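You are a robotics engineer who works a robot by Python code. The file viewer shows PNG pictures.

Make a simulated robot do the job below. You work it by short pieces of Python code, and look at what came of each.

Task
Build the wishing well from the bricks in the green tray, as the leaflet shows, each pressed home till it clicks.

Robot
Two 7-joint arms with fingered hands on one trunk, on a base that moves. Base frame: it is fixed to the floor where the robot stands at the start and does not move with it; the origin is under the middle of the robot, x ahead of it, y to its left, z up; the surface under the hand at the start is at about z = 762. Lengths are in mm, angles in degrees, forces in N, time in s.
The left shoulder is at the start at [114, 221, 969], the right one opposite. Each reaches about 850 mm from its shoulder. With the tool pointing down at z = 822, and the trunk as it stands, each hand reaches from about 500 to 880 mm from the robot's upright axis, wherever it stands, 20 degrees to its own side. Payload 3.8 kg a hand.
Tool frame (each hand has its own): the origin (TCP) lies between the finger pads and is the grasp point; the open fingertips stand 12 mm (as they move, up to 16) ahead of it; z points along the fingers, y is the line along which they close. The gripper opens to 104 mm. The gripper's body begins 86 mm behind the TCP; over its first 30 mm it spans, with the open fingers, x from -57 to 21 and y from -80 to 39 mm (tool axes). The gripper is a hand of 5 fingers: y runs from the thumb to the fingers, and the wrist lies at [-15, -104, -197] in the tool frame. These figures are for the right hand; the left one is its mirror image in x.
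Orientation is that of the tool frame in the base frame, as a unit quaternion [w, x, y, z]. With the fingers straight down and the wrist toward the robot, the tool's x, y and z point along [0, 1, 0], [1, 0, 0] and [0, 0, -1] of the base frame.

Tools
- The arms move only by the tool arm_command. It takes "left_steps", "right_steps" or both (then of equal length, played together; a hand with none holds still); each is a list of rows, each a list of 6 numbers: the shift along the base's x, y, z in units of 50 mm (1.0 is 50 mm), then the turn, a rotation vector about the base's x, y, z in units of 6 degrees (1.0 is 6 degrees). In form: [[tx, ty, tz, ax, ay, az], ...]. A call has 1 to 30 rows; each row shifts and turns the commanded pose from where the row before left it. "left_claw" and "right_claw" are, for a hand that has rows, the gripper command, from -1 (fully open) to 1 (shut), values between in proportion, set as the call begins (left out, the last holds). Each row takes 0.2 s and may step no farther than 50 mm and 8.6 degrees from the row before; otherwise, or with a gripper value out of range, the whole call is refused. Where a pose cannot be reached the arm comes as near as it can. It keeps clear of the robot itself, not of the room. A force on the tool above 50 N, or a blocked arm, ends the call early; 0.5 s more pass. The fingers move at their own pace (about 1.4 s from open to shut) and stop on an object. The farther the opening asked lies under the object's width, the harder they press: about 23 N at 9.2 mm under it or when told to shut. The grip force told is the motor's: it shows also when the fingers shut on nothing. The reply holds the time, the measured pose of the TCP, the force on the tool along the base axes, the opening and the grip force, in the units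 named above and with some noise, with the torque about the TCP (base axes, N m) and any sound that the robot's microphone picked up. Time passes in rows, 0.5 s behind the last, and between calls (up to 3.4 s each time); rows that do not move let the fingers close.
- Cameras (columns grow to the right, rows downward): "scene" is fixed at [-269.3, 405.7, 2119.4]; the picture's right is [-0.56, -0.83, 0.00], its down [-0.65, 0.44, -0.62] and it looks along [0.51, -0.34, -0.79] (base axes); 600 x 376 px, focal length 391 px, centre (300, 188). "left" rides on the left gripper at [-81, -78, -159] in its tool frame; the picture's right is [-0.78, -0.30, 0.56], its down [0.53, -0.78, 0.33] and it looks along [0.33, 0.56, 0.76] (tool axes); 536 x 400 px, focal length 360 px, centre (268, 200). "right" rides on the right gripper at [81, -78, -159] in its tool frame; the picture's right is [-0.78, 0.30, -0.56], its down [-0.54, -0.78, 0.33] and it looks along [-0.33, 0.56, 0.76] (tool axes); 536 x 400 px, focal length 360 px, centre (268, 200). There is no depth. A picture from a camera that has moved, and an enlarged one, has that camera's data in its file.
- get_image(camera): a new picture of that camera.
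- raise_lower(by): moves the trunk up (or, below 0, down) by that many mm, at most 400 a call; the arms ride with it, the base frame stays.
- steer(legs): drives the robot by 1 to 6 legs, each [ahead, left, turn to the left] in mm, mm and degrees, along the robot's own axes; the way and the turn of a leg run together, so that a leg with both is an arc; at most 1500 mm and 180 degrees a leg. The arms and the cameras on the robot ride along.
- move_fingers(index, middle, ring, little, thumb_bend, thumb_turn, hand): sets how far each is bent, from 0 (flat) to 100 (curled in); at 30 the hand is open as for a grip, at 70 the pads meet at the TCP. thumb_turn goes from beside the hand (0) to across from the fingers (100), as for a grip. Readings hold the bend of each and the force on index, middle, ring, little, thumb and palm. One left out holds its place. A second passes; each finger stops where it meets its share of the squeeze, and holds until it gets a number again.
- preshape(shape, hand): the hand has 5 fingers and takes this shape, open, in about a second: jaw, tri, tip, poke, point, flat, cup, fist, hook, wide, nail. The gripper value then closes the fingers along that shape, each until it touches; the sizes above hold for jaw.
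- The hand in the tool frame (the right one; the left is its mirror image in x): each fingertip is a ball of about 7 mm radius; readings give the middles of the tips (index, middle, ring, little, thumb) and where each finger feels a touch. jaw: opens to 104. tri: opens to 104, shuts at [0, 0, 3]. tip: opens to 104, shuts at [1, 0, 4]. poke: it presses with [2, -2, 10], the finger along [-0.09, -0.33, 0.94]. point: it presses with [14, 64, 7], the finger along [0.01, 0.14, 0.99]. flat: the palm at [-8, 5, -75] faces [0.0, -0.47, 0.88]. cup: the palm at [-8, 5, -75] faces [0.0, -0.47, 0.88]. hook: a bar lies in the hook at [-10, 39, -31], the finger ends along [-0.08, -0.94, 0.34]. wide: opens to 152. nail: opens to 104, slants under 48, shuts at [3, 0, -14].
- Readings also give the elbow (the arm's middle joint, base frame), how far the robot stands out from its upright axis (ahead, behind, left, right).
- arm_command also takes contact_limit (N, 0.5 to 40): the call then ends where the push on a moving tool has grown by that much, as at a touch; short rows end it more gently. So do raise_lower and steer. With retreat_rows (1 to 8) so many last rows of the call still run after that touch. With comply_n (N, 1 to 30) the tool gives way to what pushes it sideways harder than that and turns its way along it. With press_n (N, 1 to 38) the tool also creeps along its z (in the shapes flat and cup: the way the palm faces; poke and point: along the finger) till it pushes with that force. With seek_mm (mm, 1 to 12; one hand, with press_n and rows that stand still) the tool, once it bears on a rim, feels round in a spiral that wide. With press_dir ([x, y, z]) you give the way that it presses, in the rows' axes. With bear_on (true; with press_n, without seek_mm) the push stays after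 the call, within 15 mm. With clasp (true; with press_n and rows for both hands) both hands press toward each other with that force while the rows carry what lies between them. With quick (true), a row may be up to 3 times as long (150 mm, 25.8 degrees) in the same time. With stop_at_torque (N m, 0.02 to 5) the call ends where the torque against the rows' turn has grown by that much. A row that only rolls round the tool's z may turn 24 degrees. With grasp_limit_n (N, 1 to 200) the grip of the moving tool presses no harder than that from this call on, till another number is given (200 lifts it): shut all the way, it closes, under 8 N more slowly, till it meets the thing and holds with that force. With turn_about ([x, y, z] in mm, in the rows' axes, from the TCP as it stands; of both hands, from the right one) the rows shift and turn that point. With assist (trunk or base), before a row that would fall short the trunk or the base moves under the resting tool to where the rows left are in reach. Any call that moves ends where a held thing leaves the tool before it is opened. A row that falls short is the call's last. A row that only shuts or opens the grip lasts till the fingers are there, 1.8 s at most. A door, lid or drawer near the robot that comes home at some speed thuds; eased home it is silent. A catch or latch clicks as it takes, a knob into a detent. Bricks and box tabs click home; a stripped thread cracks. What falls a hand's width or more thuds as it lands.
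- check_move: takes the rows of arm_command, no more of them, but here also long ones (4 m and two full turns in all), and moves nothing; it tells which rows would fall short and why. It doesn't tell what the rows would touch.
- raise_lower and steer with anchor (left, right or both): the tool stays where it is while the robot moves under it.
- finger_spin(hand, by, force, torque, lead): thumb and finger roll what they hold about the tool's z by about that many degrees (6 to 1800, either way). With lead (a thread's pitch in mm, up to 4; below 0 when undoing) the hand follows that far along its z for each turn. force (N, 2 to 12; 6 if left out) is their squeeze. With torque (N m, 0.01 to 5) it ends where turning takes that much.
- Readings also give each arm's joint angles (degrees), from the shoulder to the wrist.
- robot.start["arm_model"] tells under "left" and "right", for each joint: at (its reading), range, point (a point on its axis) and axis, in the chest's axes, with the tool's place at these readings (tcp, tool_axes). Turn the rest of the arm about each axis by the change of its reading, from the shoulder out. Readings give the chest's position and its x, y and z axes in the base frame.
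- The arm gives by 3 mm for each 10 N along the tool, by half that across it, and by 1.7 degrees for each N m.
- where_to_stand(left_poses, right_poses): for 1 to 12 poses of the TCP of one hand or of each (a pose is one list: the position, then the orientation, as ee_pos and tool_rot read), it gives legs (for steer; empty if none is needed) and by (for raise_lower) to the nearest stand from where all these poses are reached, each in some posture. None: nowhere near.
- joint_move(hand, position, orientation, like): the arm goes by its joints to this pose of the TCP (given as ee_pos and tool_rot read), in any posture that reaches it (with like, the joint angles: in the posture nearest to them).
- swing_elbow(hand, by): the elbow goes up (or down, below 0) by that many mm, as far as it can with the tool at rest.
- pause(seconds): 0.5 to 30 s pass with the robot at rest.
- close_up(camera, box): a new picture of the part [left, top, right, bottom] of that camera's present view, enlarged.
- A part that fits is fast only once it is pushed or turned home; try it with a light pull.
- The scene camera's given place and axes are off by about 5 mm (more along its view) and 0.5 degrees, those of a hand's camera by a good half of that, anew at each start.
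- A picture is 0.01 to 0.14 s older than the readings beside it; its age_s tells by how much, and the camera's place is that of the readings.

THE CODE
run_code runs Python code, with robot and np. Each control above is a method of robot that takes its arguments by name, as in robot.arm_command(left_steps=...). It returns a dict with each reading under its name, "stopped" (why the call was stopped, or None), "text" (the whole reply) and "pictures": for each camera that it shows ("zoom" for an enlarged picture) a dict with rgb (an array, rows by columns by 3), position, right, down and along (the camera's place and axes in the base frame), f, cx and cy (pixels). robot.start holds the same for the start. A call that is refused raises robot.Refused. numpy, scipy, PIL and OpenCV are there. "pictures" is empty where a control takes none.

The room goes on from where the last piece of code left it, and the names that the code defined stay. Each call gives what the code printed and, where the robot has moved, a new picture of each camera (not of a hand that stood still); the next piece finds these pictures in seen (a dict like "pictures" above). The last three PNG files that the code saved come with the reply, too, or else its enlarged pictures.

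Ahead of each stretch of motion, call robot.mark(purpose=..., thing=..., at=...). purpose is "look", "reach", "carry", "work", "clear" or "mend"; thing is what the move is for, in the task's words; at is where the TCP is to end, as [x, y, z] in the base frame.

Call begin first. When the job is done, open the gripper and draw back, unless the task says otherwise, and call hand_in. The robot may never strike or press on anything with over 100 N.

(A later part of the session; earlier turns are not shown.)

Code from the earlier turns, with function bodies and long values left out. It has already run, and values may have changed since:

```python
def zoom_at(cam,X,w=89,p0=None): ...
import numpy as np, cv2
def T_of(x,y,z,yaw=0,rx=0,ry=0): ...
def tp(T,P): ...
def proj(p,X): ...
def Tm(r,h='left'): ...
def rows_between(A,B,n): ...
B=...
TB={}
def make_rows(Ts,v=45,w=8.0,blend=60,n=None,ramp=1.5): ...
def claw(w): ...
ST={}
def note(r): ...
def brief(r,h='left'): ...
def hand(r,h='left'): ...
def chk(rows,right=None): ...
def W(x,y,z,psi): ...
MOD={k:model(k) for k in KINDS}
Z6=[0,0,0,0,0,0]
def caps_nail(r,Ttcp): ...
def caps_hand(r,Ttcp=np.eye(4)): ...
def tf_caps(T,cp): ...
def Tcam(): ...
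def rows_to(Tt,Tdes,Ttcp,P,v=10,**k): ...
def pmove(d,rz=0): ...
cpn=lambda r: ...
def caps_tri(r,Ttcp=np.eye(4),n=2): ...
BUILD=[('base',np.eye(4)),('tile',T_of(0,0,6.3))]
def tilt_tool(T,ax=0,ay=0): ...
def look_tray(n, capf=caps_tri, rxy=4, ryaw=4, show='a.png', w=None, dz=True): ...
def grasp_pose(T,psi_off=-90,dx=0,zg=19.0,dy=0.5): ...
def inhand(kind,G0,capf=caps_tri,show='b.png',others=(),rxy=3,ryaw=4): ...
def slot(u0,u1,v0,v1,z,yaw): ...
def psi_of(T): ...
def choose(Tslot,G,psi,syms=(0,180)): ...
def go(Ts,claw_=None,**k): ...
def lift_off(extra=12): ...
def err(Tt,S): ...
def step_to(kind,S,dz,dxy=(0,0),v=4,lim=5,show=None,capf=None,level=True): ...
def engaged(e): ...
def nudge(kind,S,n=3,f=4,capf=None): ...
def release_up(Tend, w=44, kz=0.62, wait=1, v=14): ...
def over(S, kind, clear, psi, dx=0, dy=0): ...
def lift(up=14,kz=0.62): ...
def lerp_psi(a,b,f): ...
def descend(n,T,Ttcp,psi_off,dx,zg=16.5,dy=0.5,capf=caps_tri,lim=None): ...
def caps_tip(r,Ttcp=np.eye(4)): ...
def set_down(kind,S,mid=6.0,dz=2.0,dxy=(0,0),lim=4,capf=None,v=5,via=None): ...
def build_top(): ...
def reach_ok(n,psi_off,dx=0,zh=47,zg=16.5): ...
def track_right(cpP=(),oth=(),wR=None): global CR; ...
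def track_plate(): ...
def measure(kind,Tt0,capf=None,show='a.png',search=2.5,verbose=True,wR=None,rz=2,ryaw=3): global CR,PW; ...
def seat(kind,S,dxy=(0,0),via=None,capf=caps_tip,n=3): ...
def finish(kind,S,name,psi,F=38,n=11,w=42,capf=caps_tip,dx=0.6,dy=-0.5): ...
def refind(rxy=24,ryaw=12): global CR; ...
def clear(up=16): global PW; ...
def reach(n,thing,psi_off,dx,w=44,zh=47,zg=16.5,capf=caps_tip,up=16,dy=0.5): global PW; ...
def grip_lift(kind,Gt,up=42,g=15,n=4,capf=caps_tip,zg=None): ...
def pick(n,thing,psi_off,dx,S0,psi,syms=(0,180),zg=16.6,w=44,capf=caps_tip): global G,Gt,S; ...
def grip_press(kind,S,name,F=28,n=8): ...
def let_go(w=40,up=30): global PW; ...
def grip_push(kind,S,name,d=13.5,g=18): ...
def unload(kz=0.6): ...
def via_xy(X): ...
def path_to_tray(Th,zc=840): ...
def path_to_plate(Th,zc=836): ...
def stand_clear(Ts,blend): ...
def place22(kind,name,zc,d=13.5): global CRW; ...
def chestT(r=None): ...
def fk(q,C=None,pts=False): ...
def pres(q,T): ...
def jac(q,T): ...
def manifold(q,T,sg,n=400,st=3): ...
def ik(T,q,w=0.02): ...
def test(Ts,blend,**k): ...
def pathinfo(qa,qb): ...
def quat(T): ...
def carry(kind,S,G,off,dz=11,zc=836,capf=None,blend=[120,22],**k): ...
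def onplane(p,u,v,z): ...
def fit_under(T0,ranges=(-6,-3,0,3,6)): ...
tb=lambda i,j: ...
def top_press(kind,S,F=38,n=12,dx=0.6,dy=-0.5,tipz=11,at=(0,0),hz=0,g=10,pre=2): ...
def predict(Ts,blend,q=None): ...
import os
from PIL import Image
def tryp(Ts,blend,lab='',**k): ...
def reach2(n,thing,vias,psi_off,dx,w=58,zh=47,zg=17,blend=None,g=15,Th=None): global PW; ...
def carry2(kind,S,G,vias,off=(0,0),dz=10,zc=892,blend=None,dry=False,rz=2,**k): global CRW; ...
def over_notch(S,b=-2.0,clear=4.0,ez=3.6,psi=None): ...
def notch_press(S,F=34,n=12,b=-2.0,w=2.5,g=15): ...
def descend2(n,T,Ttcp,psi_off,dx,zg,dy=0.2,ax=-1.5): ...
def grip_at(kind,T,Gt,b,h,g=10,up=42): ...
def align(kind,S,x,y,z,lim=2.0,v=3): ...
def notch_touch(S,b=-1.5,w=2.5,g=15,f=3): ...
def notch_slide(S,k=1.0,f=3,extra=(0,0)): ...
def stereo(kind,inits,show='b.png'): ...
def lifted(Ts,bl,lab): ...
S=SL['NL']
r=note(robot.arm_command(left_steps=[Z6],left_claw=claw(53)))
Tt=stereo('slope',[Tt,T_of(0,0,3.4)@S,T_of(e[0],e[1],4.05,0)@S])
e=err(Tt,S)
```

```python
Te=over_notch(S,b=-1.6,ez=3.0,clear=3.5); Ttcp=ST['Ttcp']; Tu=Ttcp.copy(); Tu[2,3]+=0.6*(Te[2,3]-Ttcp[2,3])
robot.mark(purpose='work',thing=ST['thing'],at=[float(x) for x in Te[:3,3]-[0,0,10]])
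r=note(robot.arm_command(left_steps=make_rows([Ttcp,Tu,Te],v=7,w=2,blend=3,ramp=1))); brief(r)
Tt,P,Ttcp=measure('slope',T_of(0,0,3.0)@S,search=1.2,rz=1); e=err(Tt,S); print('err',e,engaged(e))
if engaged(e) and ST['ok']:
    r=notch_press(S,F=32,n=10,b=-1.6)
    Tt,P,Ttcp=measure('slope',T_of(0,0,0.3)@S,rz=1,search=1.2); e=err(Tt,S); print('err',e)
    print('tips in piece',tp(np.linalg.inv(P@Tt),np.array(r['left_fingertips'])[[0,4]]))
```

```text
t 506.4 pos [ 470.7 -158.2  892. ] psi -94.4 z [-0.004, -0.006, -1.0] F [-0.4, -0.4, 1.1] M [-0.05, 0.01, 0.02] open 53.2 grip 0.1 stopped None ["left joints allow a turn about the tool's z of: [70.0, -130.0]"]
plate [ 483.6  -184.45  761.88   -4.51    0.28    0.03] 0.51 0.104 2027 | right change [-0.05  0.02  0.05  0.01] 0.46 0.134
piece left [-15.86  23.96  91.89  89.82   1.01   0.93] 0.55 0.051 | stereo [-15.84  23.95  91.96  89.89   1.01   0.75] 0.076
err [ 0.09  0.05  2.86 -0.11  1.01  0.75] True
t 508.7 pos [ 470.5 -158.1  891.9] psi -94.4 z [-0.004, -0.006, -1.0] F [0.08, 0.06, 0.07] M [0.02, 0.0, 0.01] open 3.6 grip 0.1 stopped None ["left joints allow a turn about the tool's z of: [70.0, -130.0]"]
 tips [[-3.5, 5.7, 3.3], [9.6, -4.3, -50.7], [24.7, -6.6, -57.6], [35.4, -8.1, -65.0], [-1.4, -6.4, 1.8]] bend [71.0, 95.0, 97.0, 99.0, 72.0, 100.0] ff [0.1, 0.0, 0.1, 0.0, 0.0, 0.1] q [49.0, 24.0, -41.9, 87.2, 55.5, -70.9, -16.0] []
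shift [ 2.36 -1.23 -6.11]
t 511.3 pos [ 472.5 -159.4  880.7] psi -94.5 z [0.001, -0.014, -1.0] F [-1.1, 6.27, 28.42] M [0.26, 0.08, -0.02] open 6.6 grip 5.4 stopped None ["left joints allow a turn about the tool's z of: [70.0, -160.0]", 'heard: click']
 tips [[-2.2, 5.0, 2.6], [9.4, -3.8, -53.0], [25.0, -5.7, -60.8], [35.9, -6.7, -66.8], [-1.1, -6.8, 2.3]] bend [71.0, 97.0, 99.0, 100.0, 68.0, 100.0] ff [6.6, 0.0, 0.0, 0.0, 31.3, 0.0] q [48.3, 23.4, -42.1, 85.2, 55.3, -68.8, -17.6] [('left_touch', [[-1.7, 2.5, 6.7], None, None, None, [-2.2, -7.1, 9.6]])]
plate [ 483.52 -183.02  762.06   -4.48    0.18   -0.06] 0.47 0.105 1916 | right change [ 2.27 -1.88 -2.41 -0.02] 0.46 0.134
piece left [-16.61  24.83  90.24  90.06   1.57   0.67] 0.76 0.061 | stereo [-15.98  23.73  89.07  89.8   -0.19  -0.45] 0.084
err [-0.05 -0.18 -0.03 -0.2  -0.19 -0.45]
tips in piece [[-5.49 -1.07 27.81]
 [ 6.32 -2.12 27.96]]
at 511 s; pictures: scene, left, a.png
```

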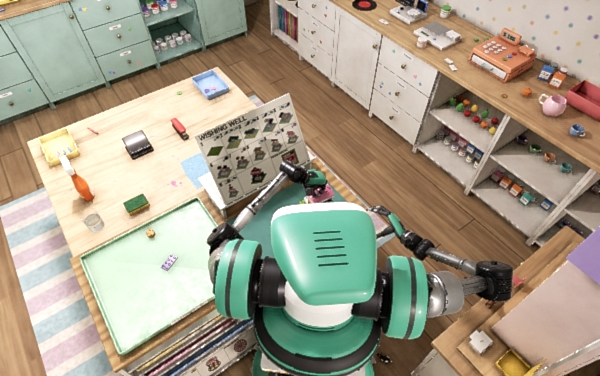

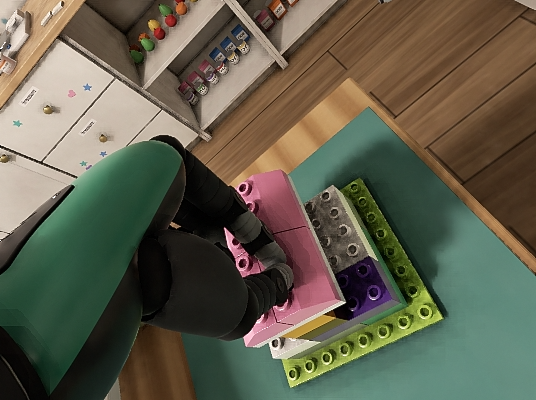

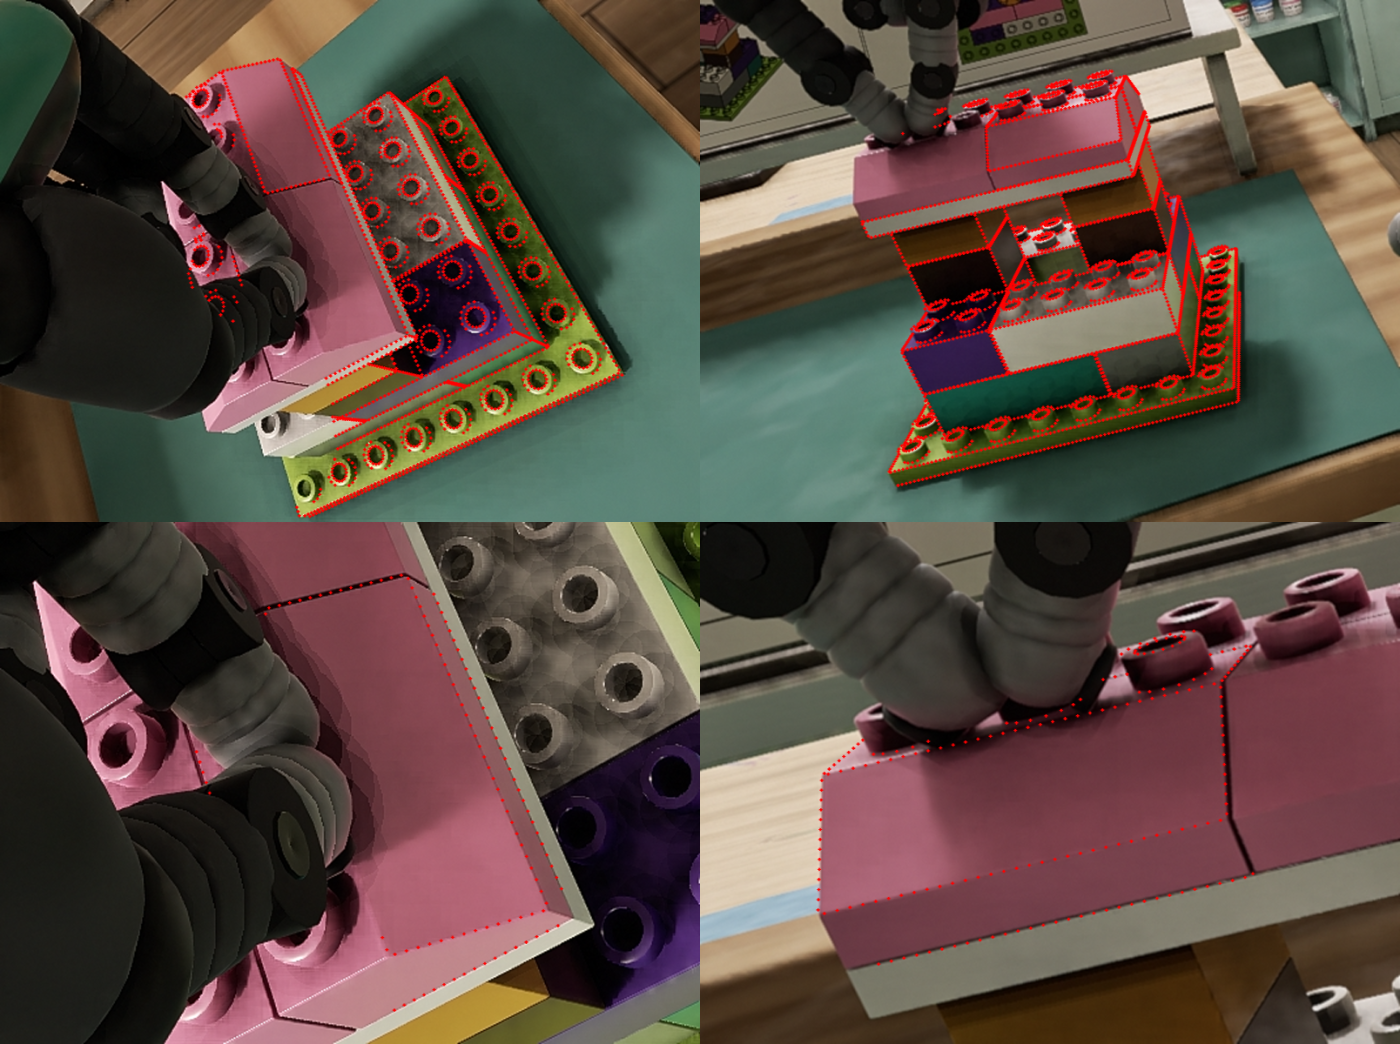

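```python
BUILD.append(('slope',S.copy())); del TB['s4']
L=sorted(os.listdir('pics')); print(len(L),L[:30],L[-10:])
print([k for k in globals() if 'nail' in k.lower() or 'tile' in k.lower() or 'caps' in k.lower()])
```

```text
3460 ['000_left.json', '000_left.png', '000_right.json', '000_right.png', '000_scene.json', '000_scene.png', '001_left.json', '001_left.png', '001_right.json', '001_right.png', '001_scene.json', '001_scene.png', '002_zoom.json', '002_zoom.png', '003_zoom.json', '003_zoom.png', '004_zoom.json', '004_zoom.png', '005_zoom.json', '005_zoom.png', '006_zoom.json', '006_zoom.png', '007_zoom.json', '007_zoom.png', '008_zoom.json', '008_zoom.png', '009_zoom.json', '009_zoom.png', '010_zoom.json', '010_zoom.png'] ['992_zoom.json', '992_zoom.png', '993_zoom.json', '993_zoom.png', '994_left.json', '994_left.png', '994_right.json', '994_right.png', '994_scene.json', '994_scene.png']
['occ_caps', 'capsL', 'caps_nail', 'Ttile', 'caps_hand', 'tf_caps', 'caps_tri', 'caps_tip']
at 511 s; pictures: none, as the robot has not moved
```

```python
import json,cv2
idx=sorted({int(f.split('_')[0]) for f in L})
early=[f for f in sorted(L,key=lambda f:int(f.split('_')[0])) if f.endswith('.png') and int(f.split('_')[0])<150 and ('left' in f or 'zoom' in f)]
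print(len(early)); print(json.load(open('pics/'+early[20].replace('.png','.json'))))
def contact(fs,name,cols=8,w=200):
    h=int(w*0.75); rows=(len(fs)+cols-1)//cols; im=np.zeros((rows*h,cols*w,3),np.uint8)
    for i,f in enumerate(fs):
        a=cv2.resize(np.array(Image.open('pics/'+f).convert('RGB')),(w,h),interpolation=cv2.INTER_AREA); cv2.putText(a,f[:-4],(2,14),0,0.5,(255,0,0),2)
        im[i//cols*h:(i//cols+1)*h,i%cols*w:(i%cols+1)*w]=a
    Image.fromarray(im).save(name)
contact(early[:64],'a.png'); contact(early[64:128],'b.png')
```

```text
104
{'position': [-269.3, 405.7, 2119.4], 'right': [-0.5568, -0.8307, 0.0], 'down': [-0.6543, 0.4385, -0.6161], 'along': [0.5118, -0.343, -0.7877], 'f': 2333.7, 'cx': 1284.8, 'cy': -280.5, 'age_s': 0.081}
at 511 s; pictures: a.png, b.png
```

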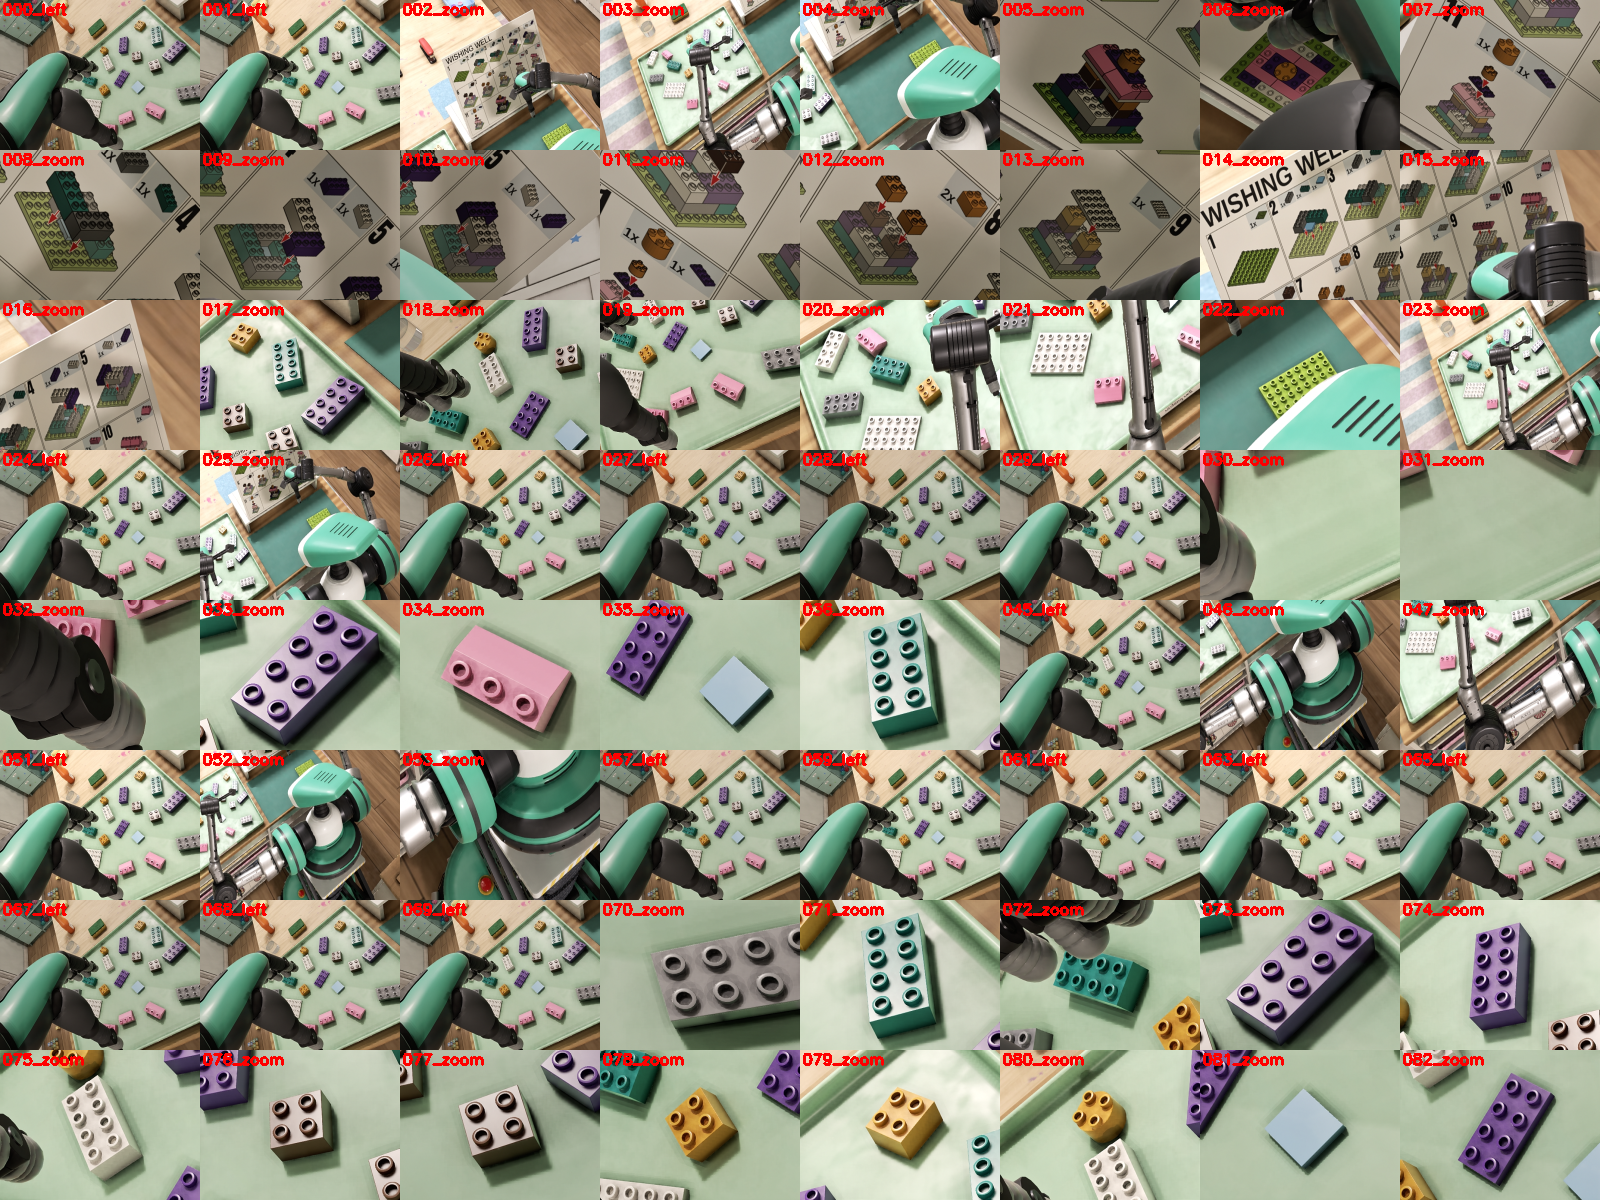

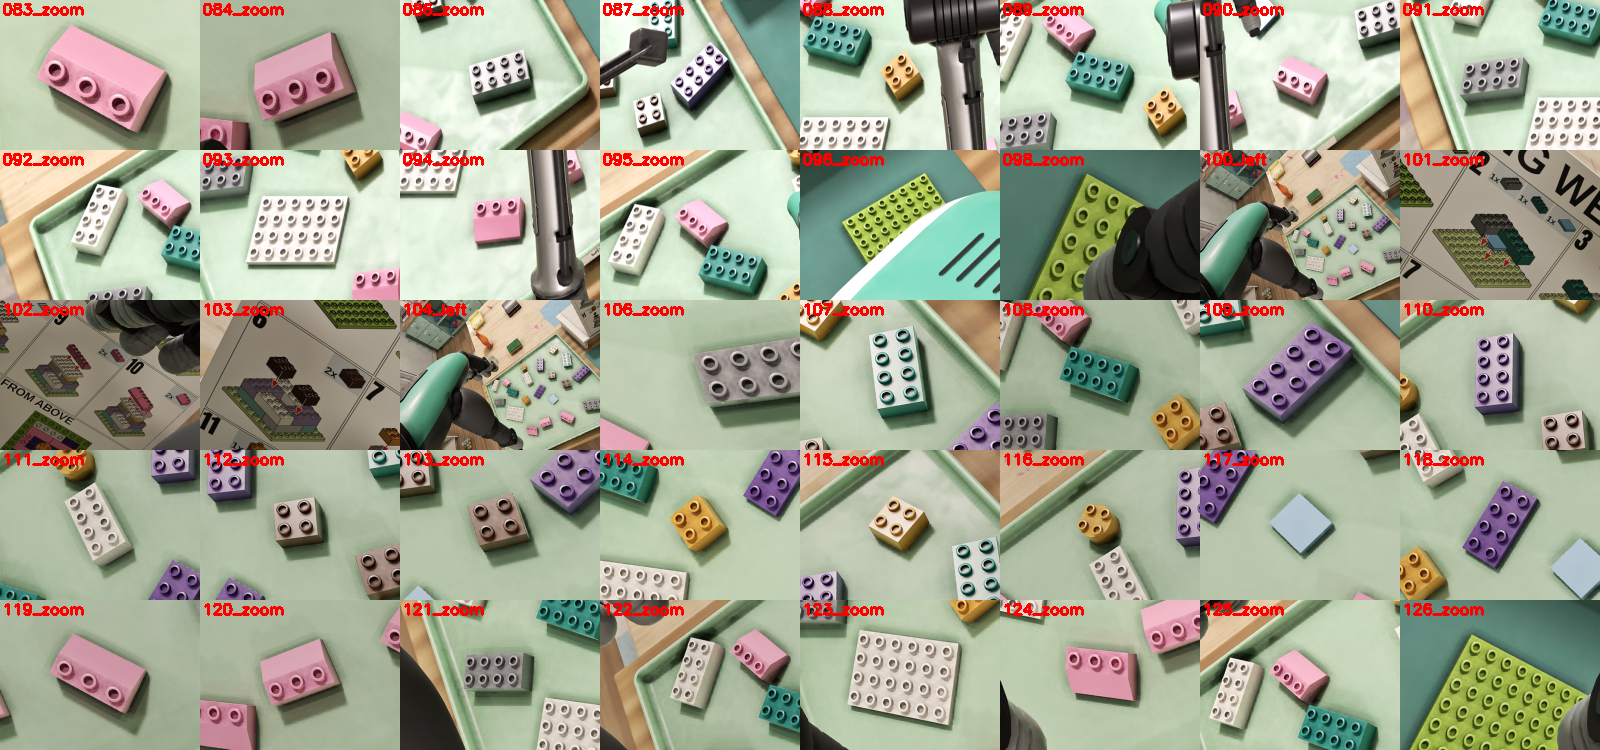

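```python
fs=[f for f in sorted(L,key=lambda f:int(f.split('_')[0])) if f.endswith('.png') and 150<=int(f.split('_')[0])<420 and ('left' in f or 'zoom' in f)]
print(len(fs)); contact(fs[:64],'a.png'); contact(fs[64:128],'b.png'); contact(fs[128:192],'c.png')
```

```text
190
at 511 s; pictures: a.png, b.png, c.png
```

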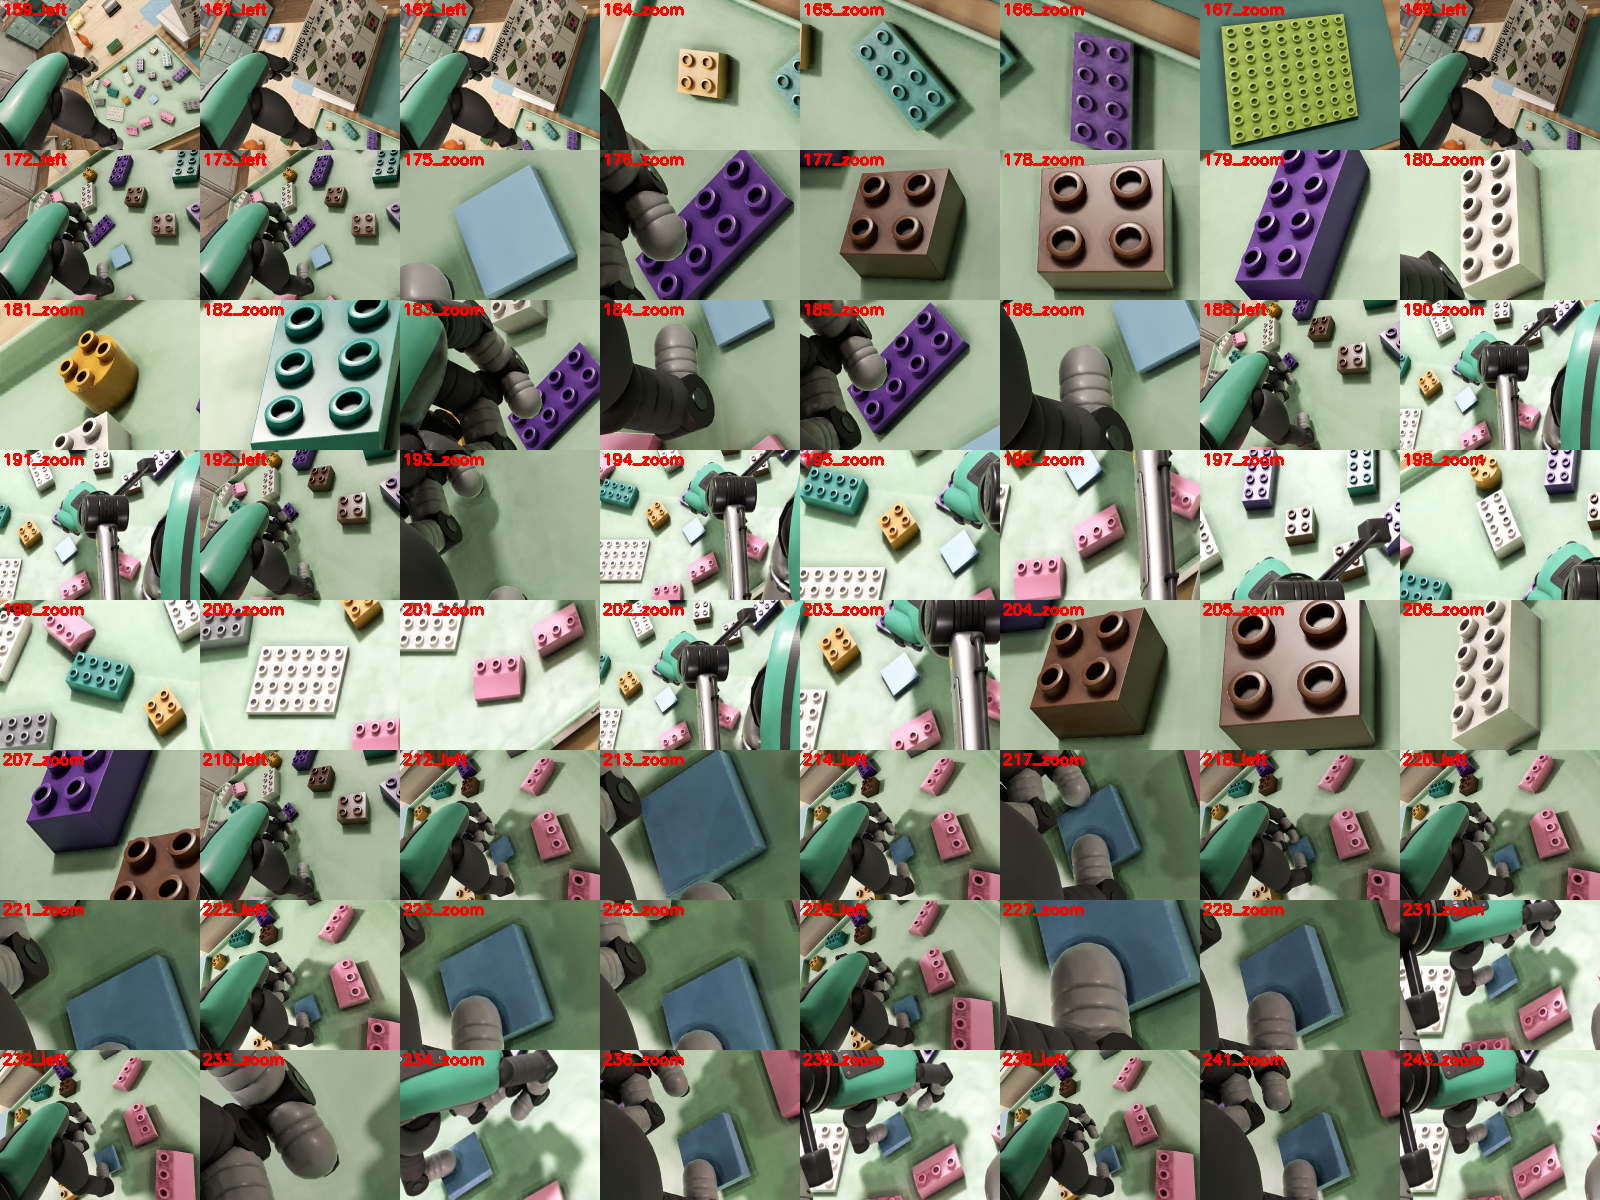

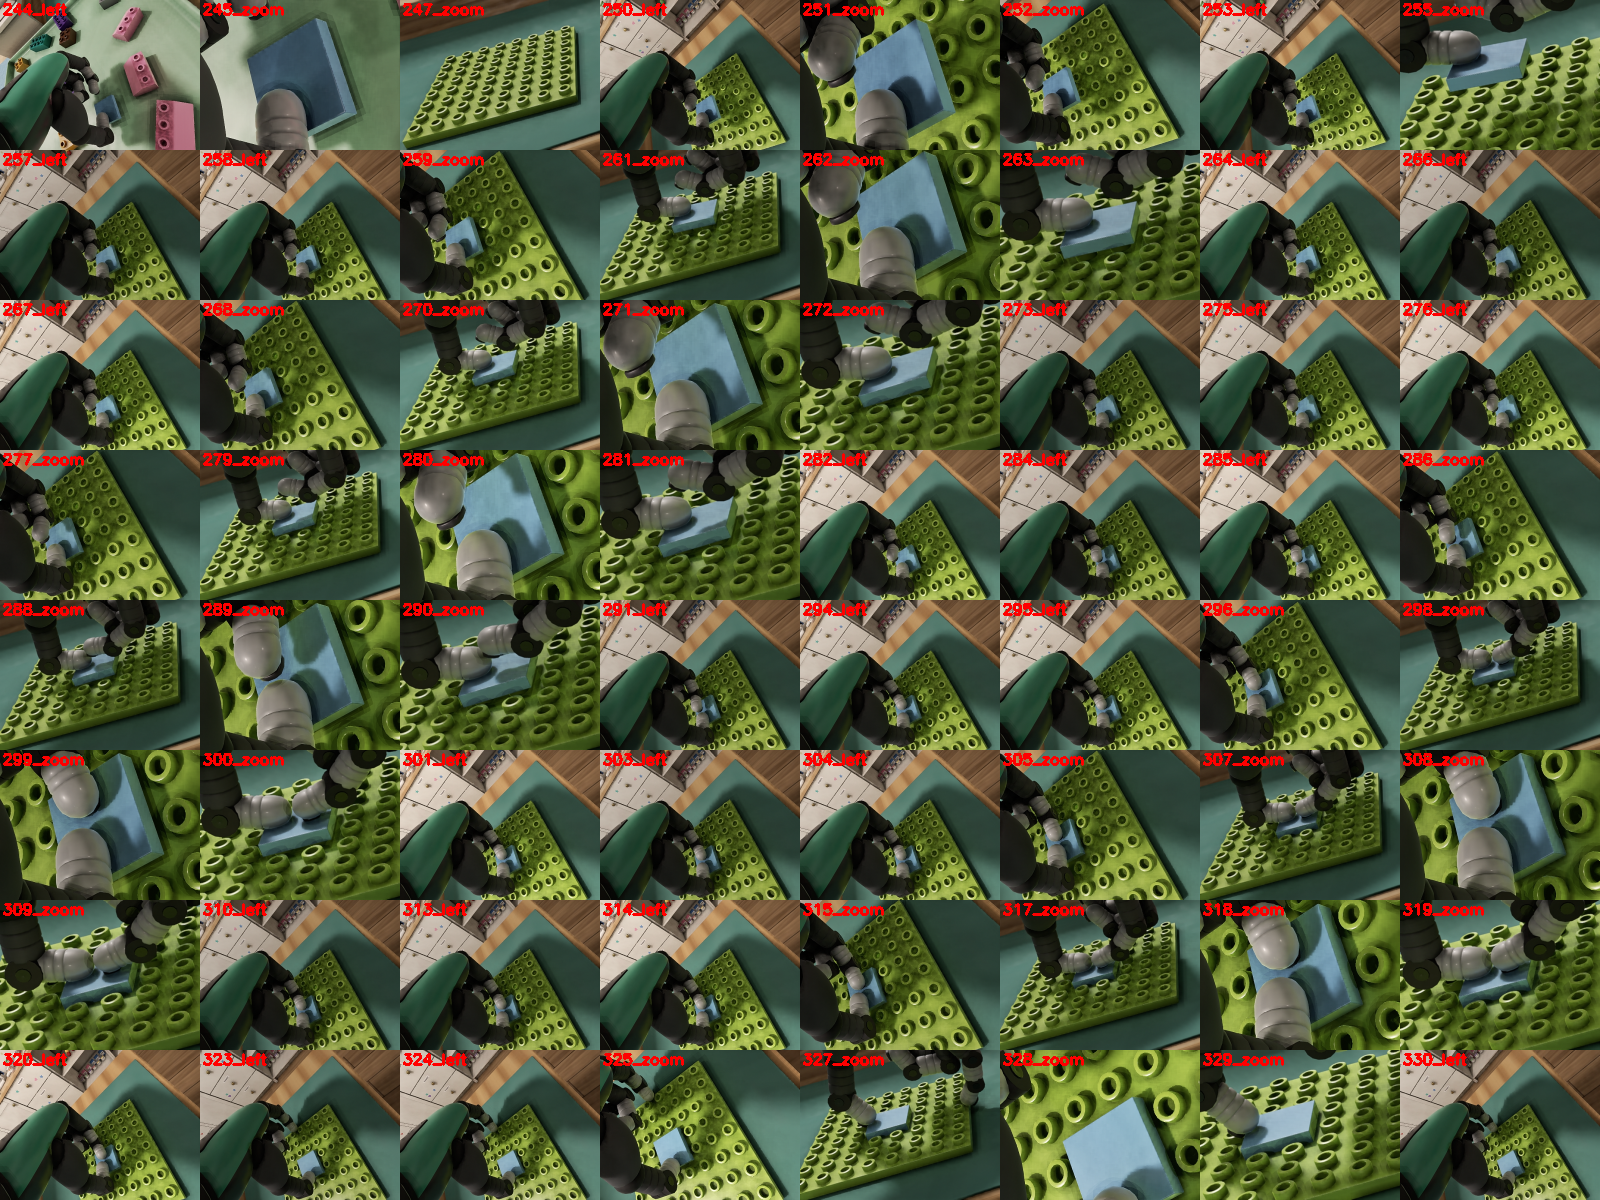

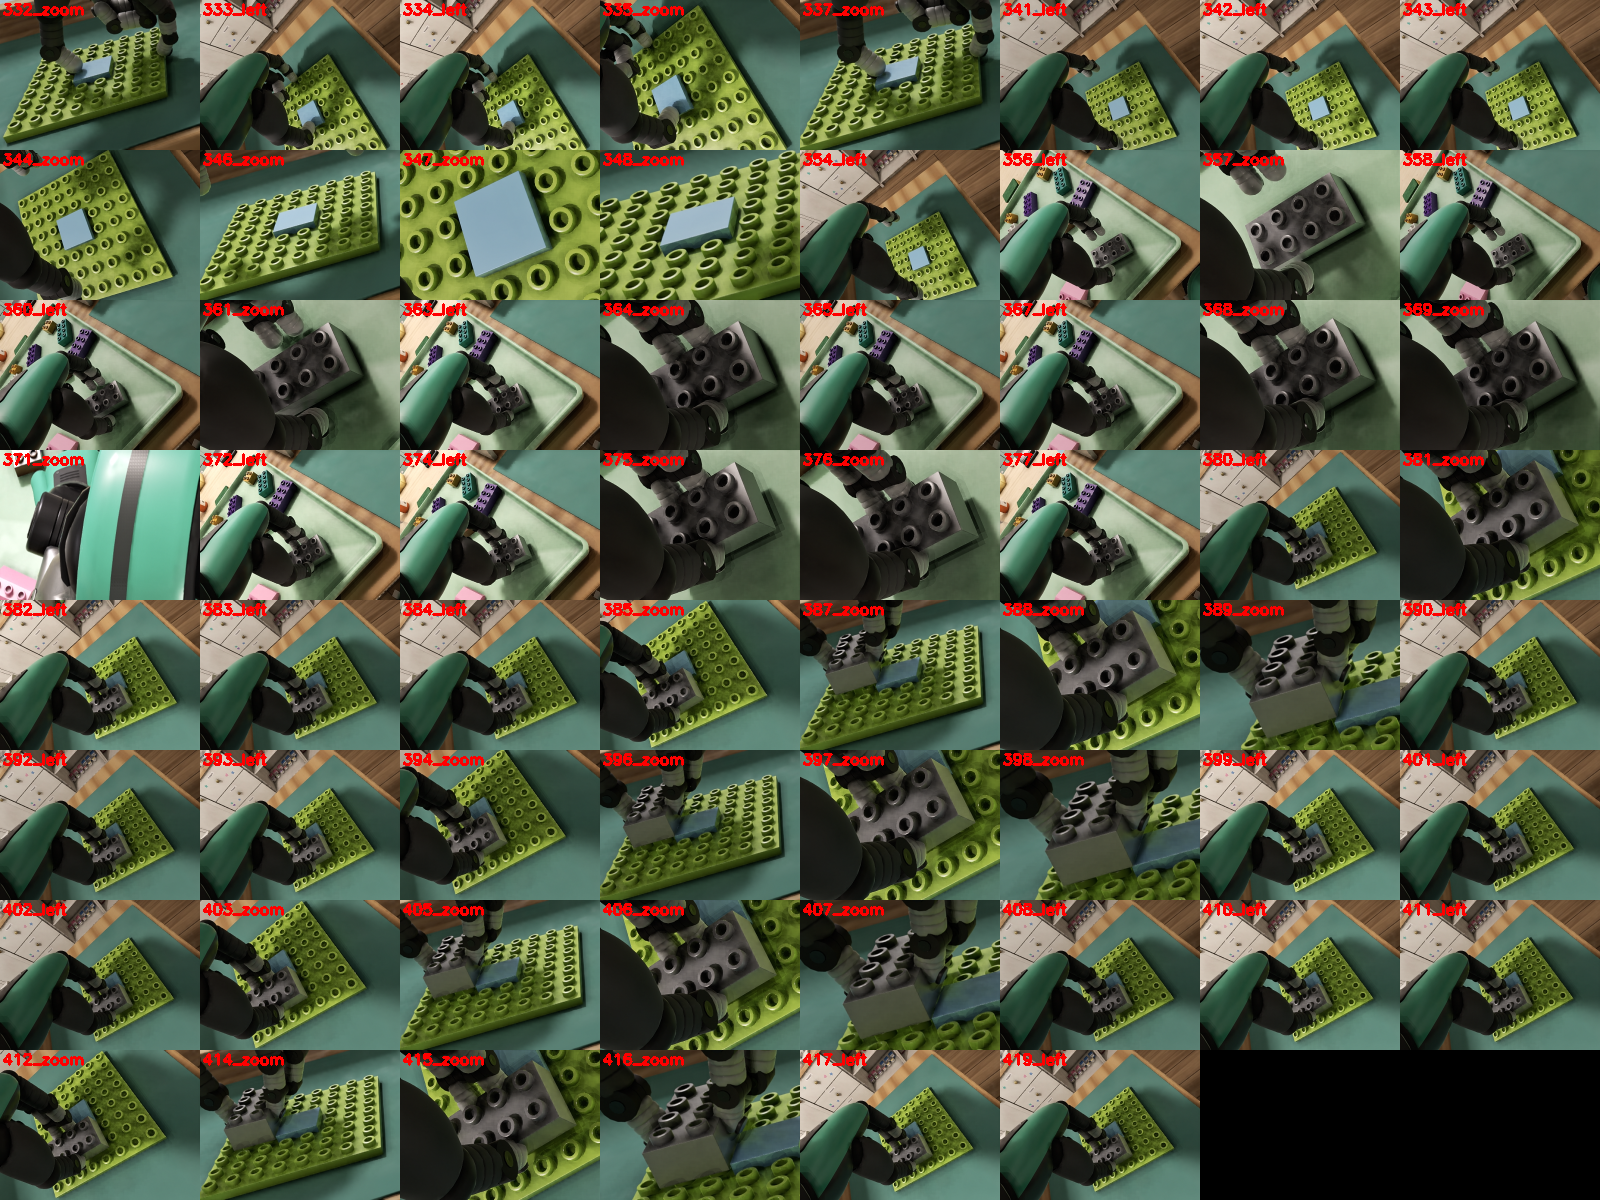

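```python
T=Tm(ST['r']); T0=W(T[0,3],T[1,3],898,psi_of(T))
Th=grasp_pose(TB['p24'],0,dx=0,zg=38); Tg=grasp_pose(TB['p24'],0,dx=0,zg=12)
R_=TB['round'][:3,3]
Ts=[T,T0,W(520,190,880,-72),Th,Tg,W(R_[0]-60,R_[1]-4,778,-60),W(R_[0]-50,R_[1]-3,806,-60),W(R_[0],R_[1],802,-60)]
lifted(Ts,[8,120,1,1,1,1],'p24')
rows=make_rows([T,T0,W(520,190,880,-72),Th],blend=[8,120])
# long rows for the rest
r2=[[float(x) for x in rows_between(a,b,1)[0]] for a,b in zip([Th,W(R_[0],R_[1],802,-60),W(R_[0],R_[1],815,-15)],[W(R_[0],R_[1],802,-60),W(R_[0],R_[1],815,-15),W(R_[0],R_[1],795,30)])]
print(chk(rows+r2).split('\n')[0])
ps=robot.get_image(camera='scene')['pictures']['scene']
z=zoom_at('scene',[700,450,770],w=130,p0=ps); im=cv2.resize(z['rgb'],None,fx=2,fy=2,interpolation=cv2.INTER_CUBIC)
for x in(780,790,800,810):
    for zz,col in((765,(255,0,0)),(785,(0,0,255))):
        u=proj(z,np.array([[x,400,zz],[x,520,zz]]))*2; cv2.line(im,tuple(u[0].astype(int)),tuple(u[1].astype(int)),col,1)
for n in('round','p24'):
    for u in proj(z,tp(TB[n],MOD[B[n][0]][:,:3]))*2: cv2.circle(im,tuple(u.astype(int)),1,(255,0,0),-1)
Image.fromarray(im).save('a.png')
```

```text
p24 21 stand 48 every row is in reach (array([ 15.84,  60.48,  13.2 ,  37.14,  89.72, -70.8 , -79.22]), np.float64(0.007258459065812951), np.float64(68.8237029087287))
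every row is in reach
at 511 s; pictures: scene, a.png
```

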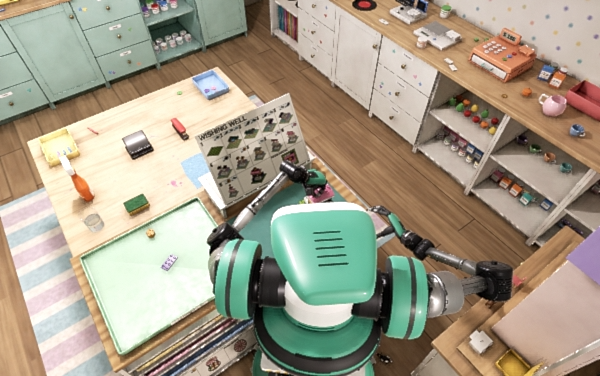

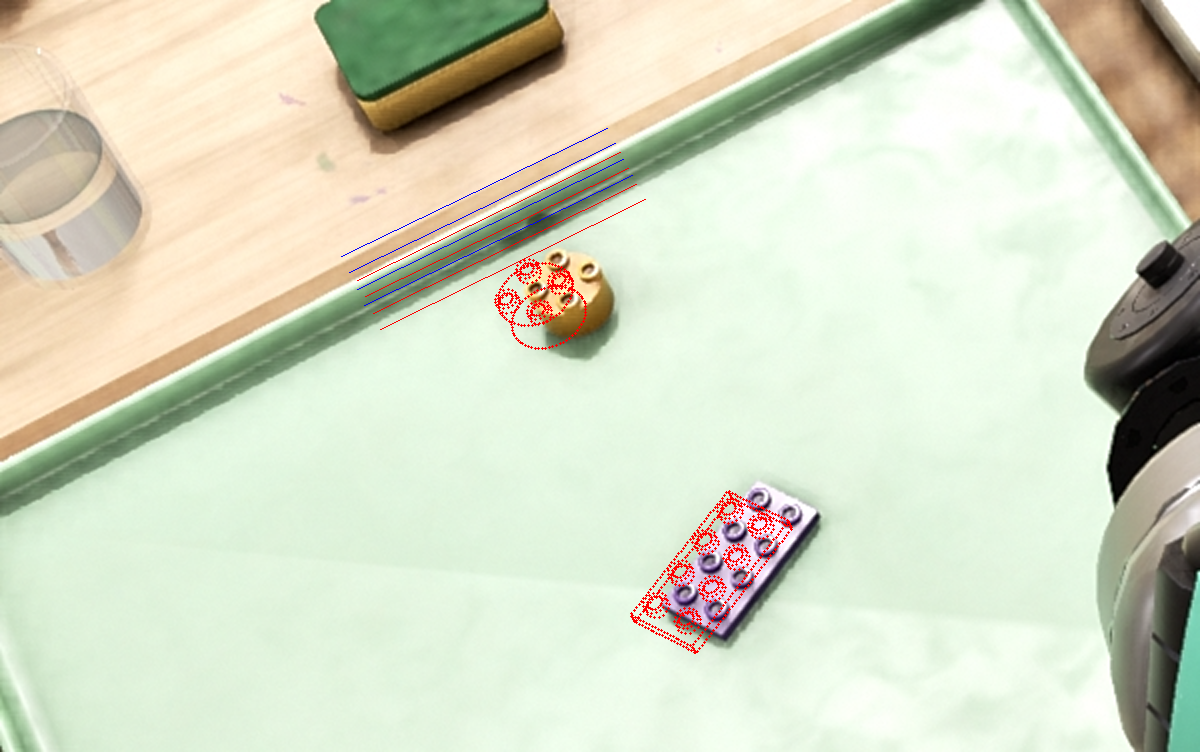

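```python
ok=clear(up=14); print(ok)
BUILD.pop()
Tt,P,Ttcp=measure('slope',S,rz=0,search=1.0,ryaw=1,show='b.png'); Tt=stereo('slope',[S,T_of(0,0,1)@S],show='c.png'); e=err(Tt,S); print('err',e)
BUILD.append(('slope',S.copy()))
if ok and abs(e[2])<0.35:
    T=Tm(ST['r']); vias=[W(518,190,875,-72)]
    if T[2,3]<895: vias=[W(T[0,3],T[1,3]+8,899,psi_of(T))]+vias
    o=reach2('p24','purple 2x4 plate',vias,0,0,w=76,zh=38,zg=12,blend=[8,120][-len(vias):],g=4)
```

```text
t 512.3 pos [ 473.  -155.4  888.1] psi -94.4 z [-0.002, -0.004, -1.0] F [-0.2, -0.9, -0.6] M [0.01, 0.0, -0.01] open 4.7 grip 8.4 stopped stopped in row 2 (left hand): the held thing left the tool; the commanded pose is now the measured one ["left joints allow a turn about the tool's z of: [80.0, -130.0]", 'stopped in row 2 (left hand): the held thing left the tool; the commanded pose is now the measured one']
 tips [[-2.2, 5.0, 2.6], [8.0, -3.2, -57.9], [24.8, -4.9, -63.7], [36.6, -5.5, -69.3], [-0.2, -4.5, 1.4]] bend [71.0, 100.0, 100.0, 100.0, 69.0, 100.0] ff [0.1, 0.0, 0.0, 0.1, 0.0, 0.0] q [48.5, 24.2, -41.6, 87.1, 55.6, -70.6, -16.7] []
plate now [ 483.43 -183.85  761.37   -4.48   -0.03    0.05] 0.447
True
plate [ 483.97 -184.1   761.56   -4.47    0.19    0.07] 0.52 0.104 1896 | right change [-0.11  0.02  0.07  0.04] 0.47 0.133
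piece left [-15.95  23.83  88.68  89.91   0.52   0.42] 0.64 0.070 | stereo [-15.96  23.81  89.13  89.84  -0.02  -0.46] 0.086
   stereo [-15.98  23.65  89.18  89.73  -0.13  -0.58] 0.084 394
   stereo [-15.97  23.81  89.14  89.85  -0.01  -0.49] 0.085 392
   stereo [-15.96  23.81  89.14  89.85  -0.01  -0.49] 0.085 392
   stereo [-16.4   24.14  90.21  89.84  -0.01  -0.14] 0.091 274
err [-0.04 -0.26  0.08 -0.27 -0.13 -0.58]
t 516.3 pos [586.4 442.9 803.9] psi -60.1 z [-0.008, -0.002, -1.0] F [0.3, -0.1, 0.3] M [-0.03, -0.05, -0.01] open 78.2 grip 0.0 stopped None ["left joints allow a turn about the tool's z of: [140.0, -280.0]"]
 tips [[0.5, 45.3, 3.9], [7.7, -3.3, -46.5], [25.3, -6.5, -55.6], [36.9, -7.2, -62.4], [-0.2, -46.0, 3.7]] bend [40.0, 93.0, 95.0, 96.0, 40.0, 99.0] ff [0.0, 0.0, 0.0, 0.0, 0.1, 0.0] q [-44.6, 43.6, 50.1, 93.3, 93.4, -62.1, -60.7] []
plate now [ 482.97 -183.9   761.59   -4.46   -0.04    0.04] 0.481
p24 [588.91 443.74 765.52 -60.24] moved [ 0.81 -0.8  -0.38 -0.2 ] score 0.536 0.079 417 in tool [ 2.32 -0.39 39.  ]
at 516 s; pictures: scene, left, b.png, c.png, a.png
```

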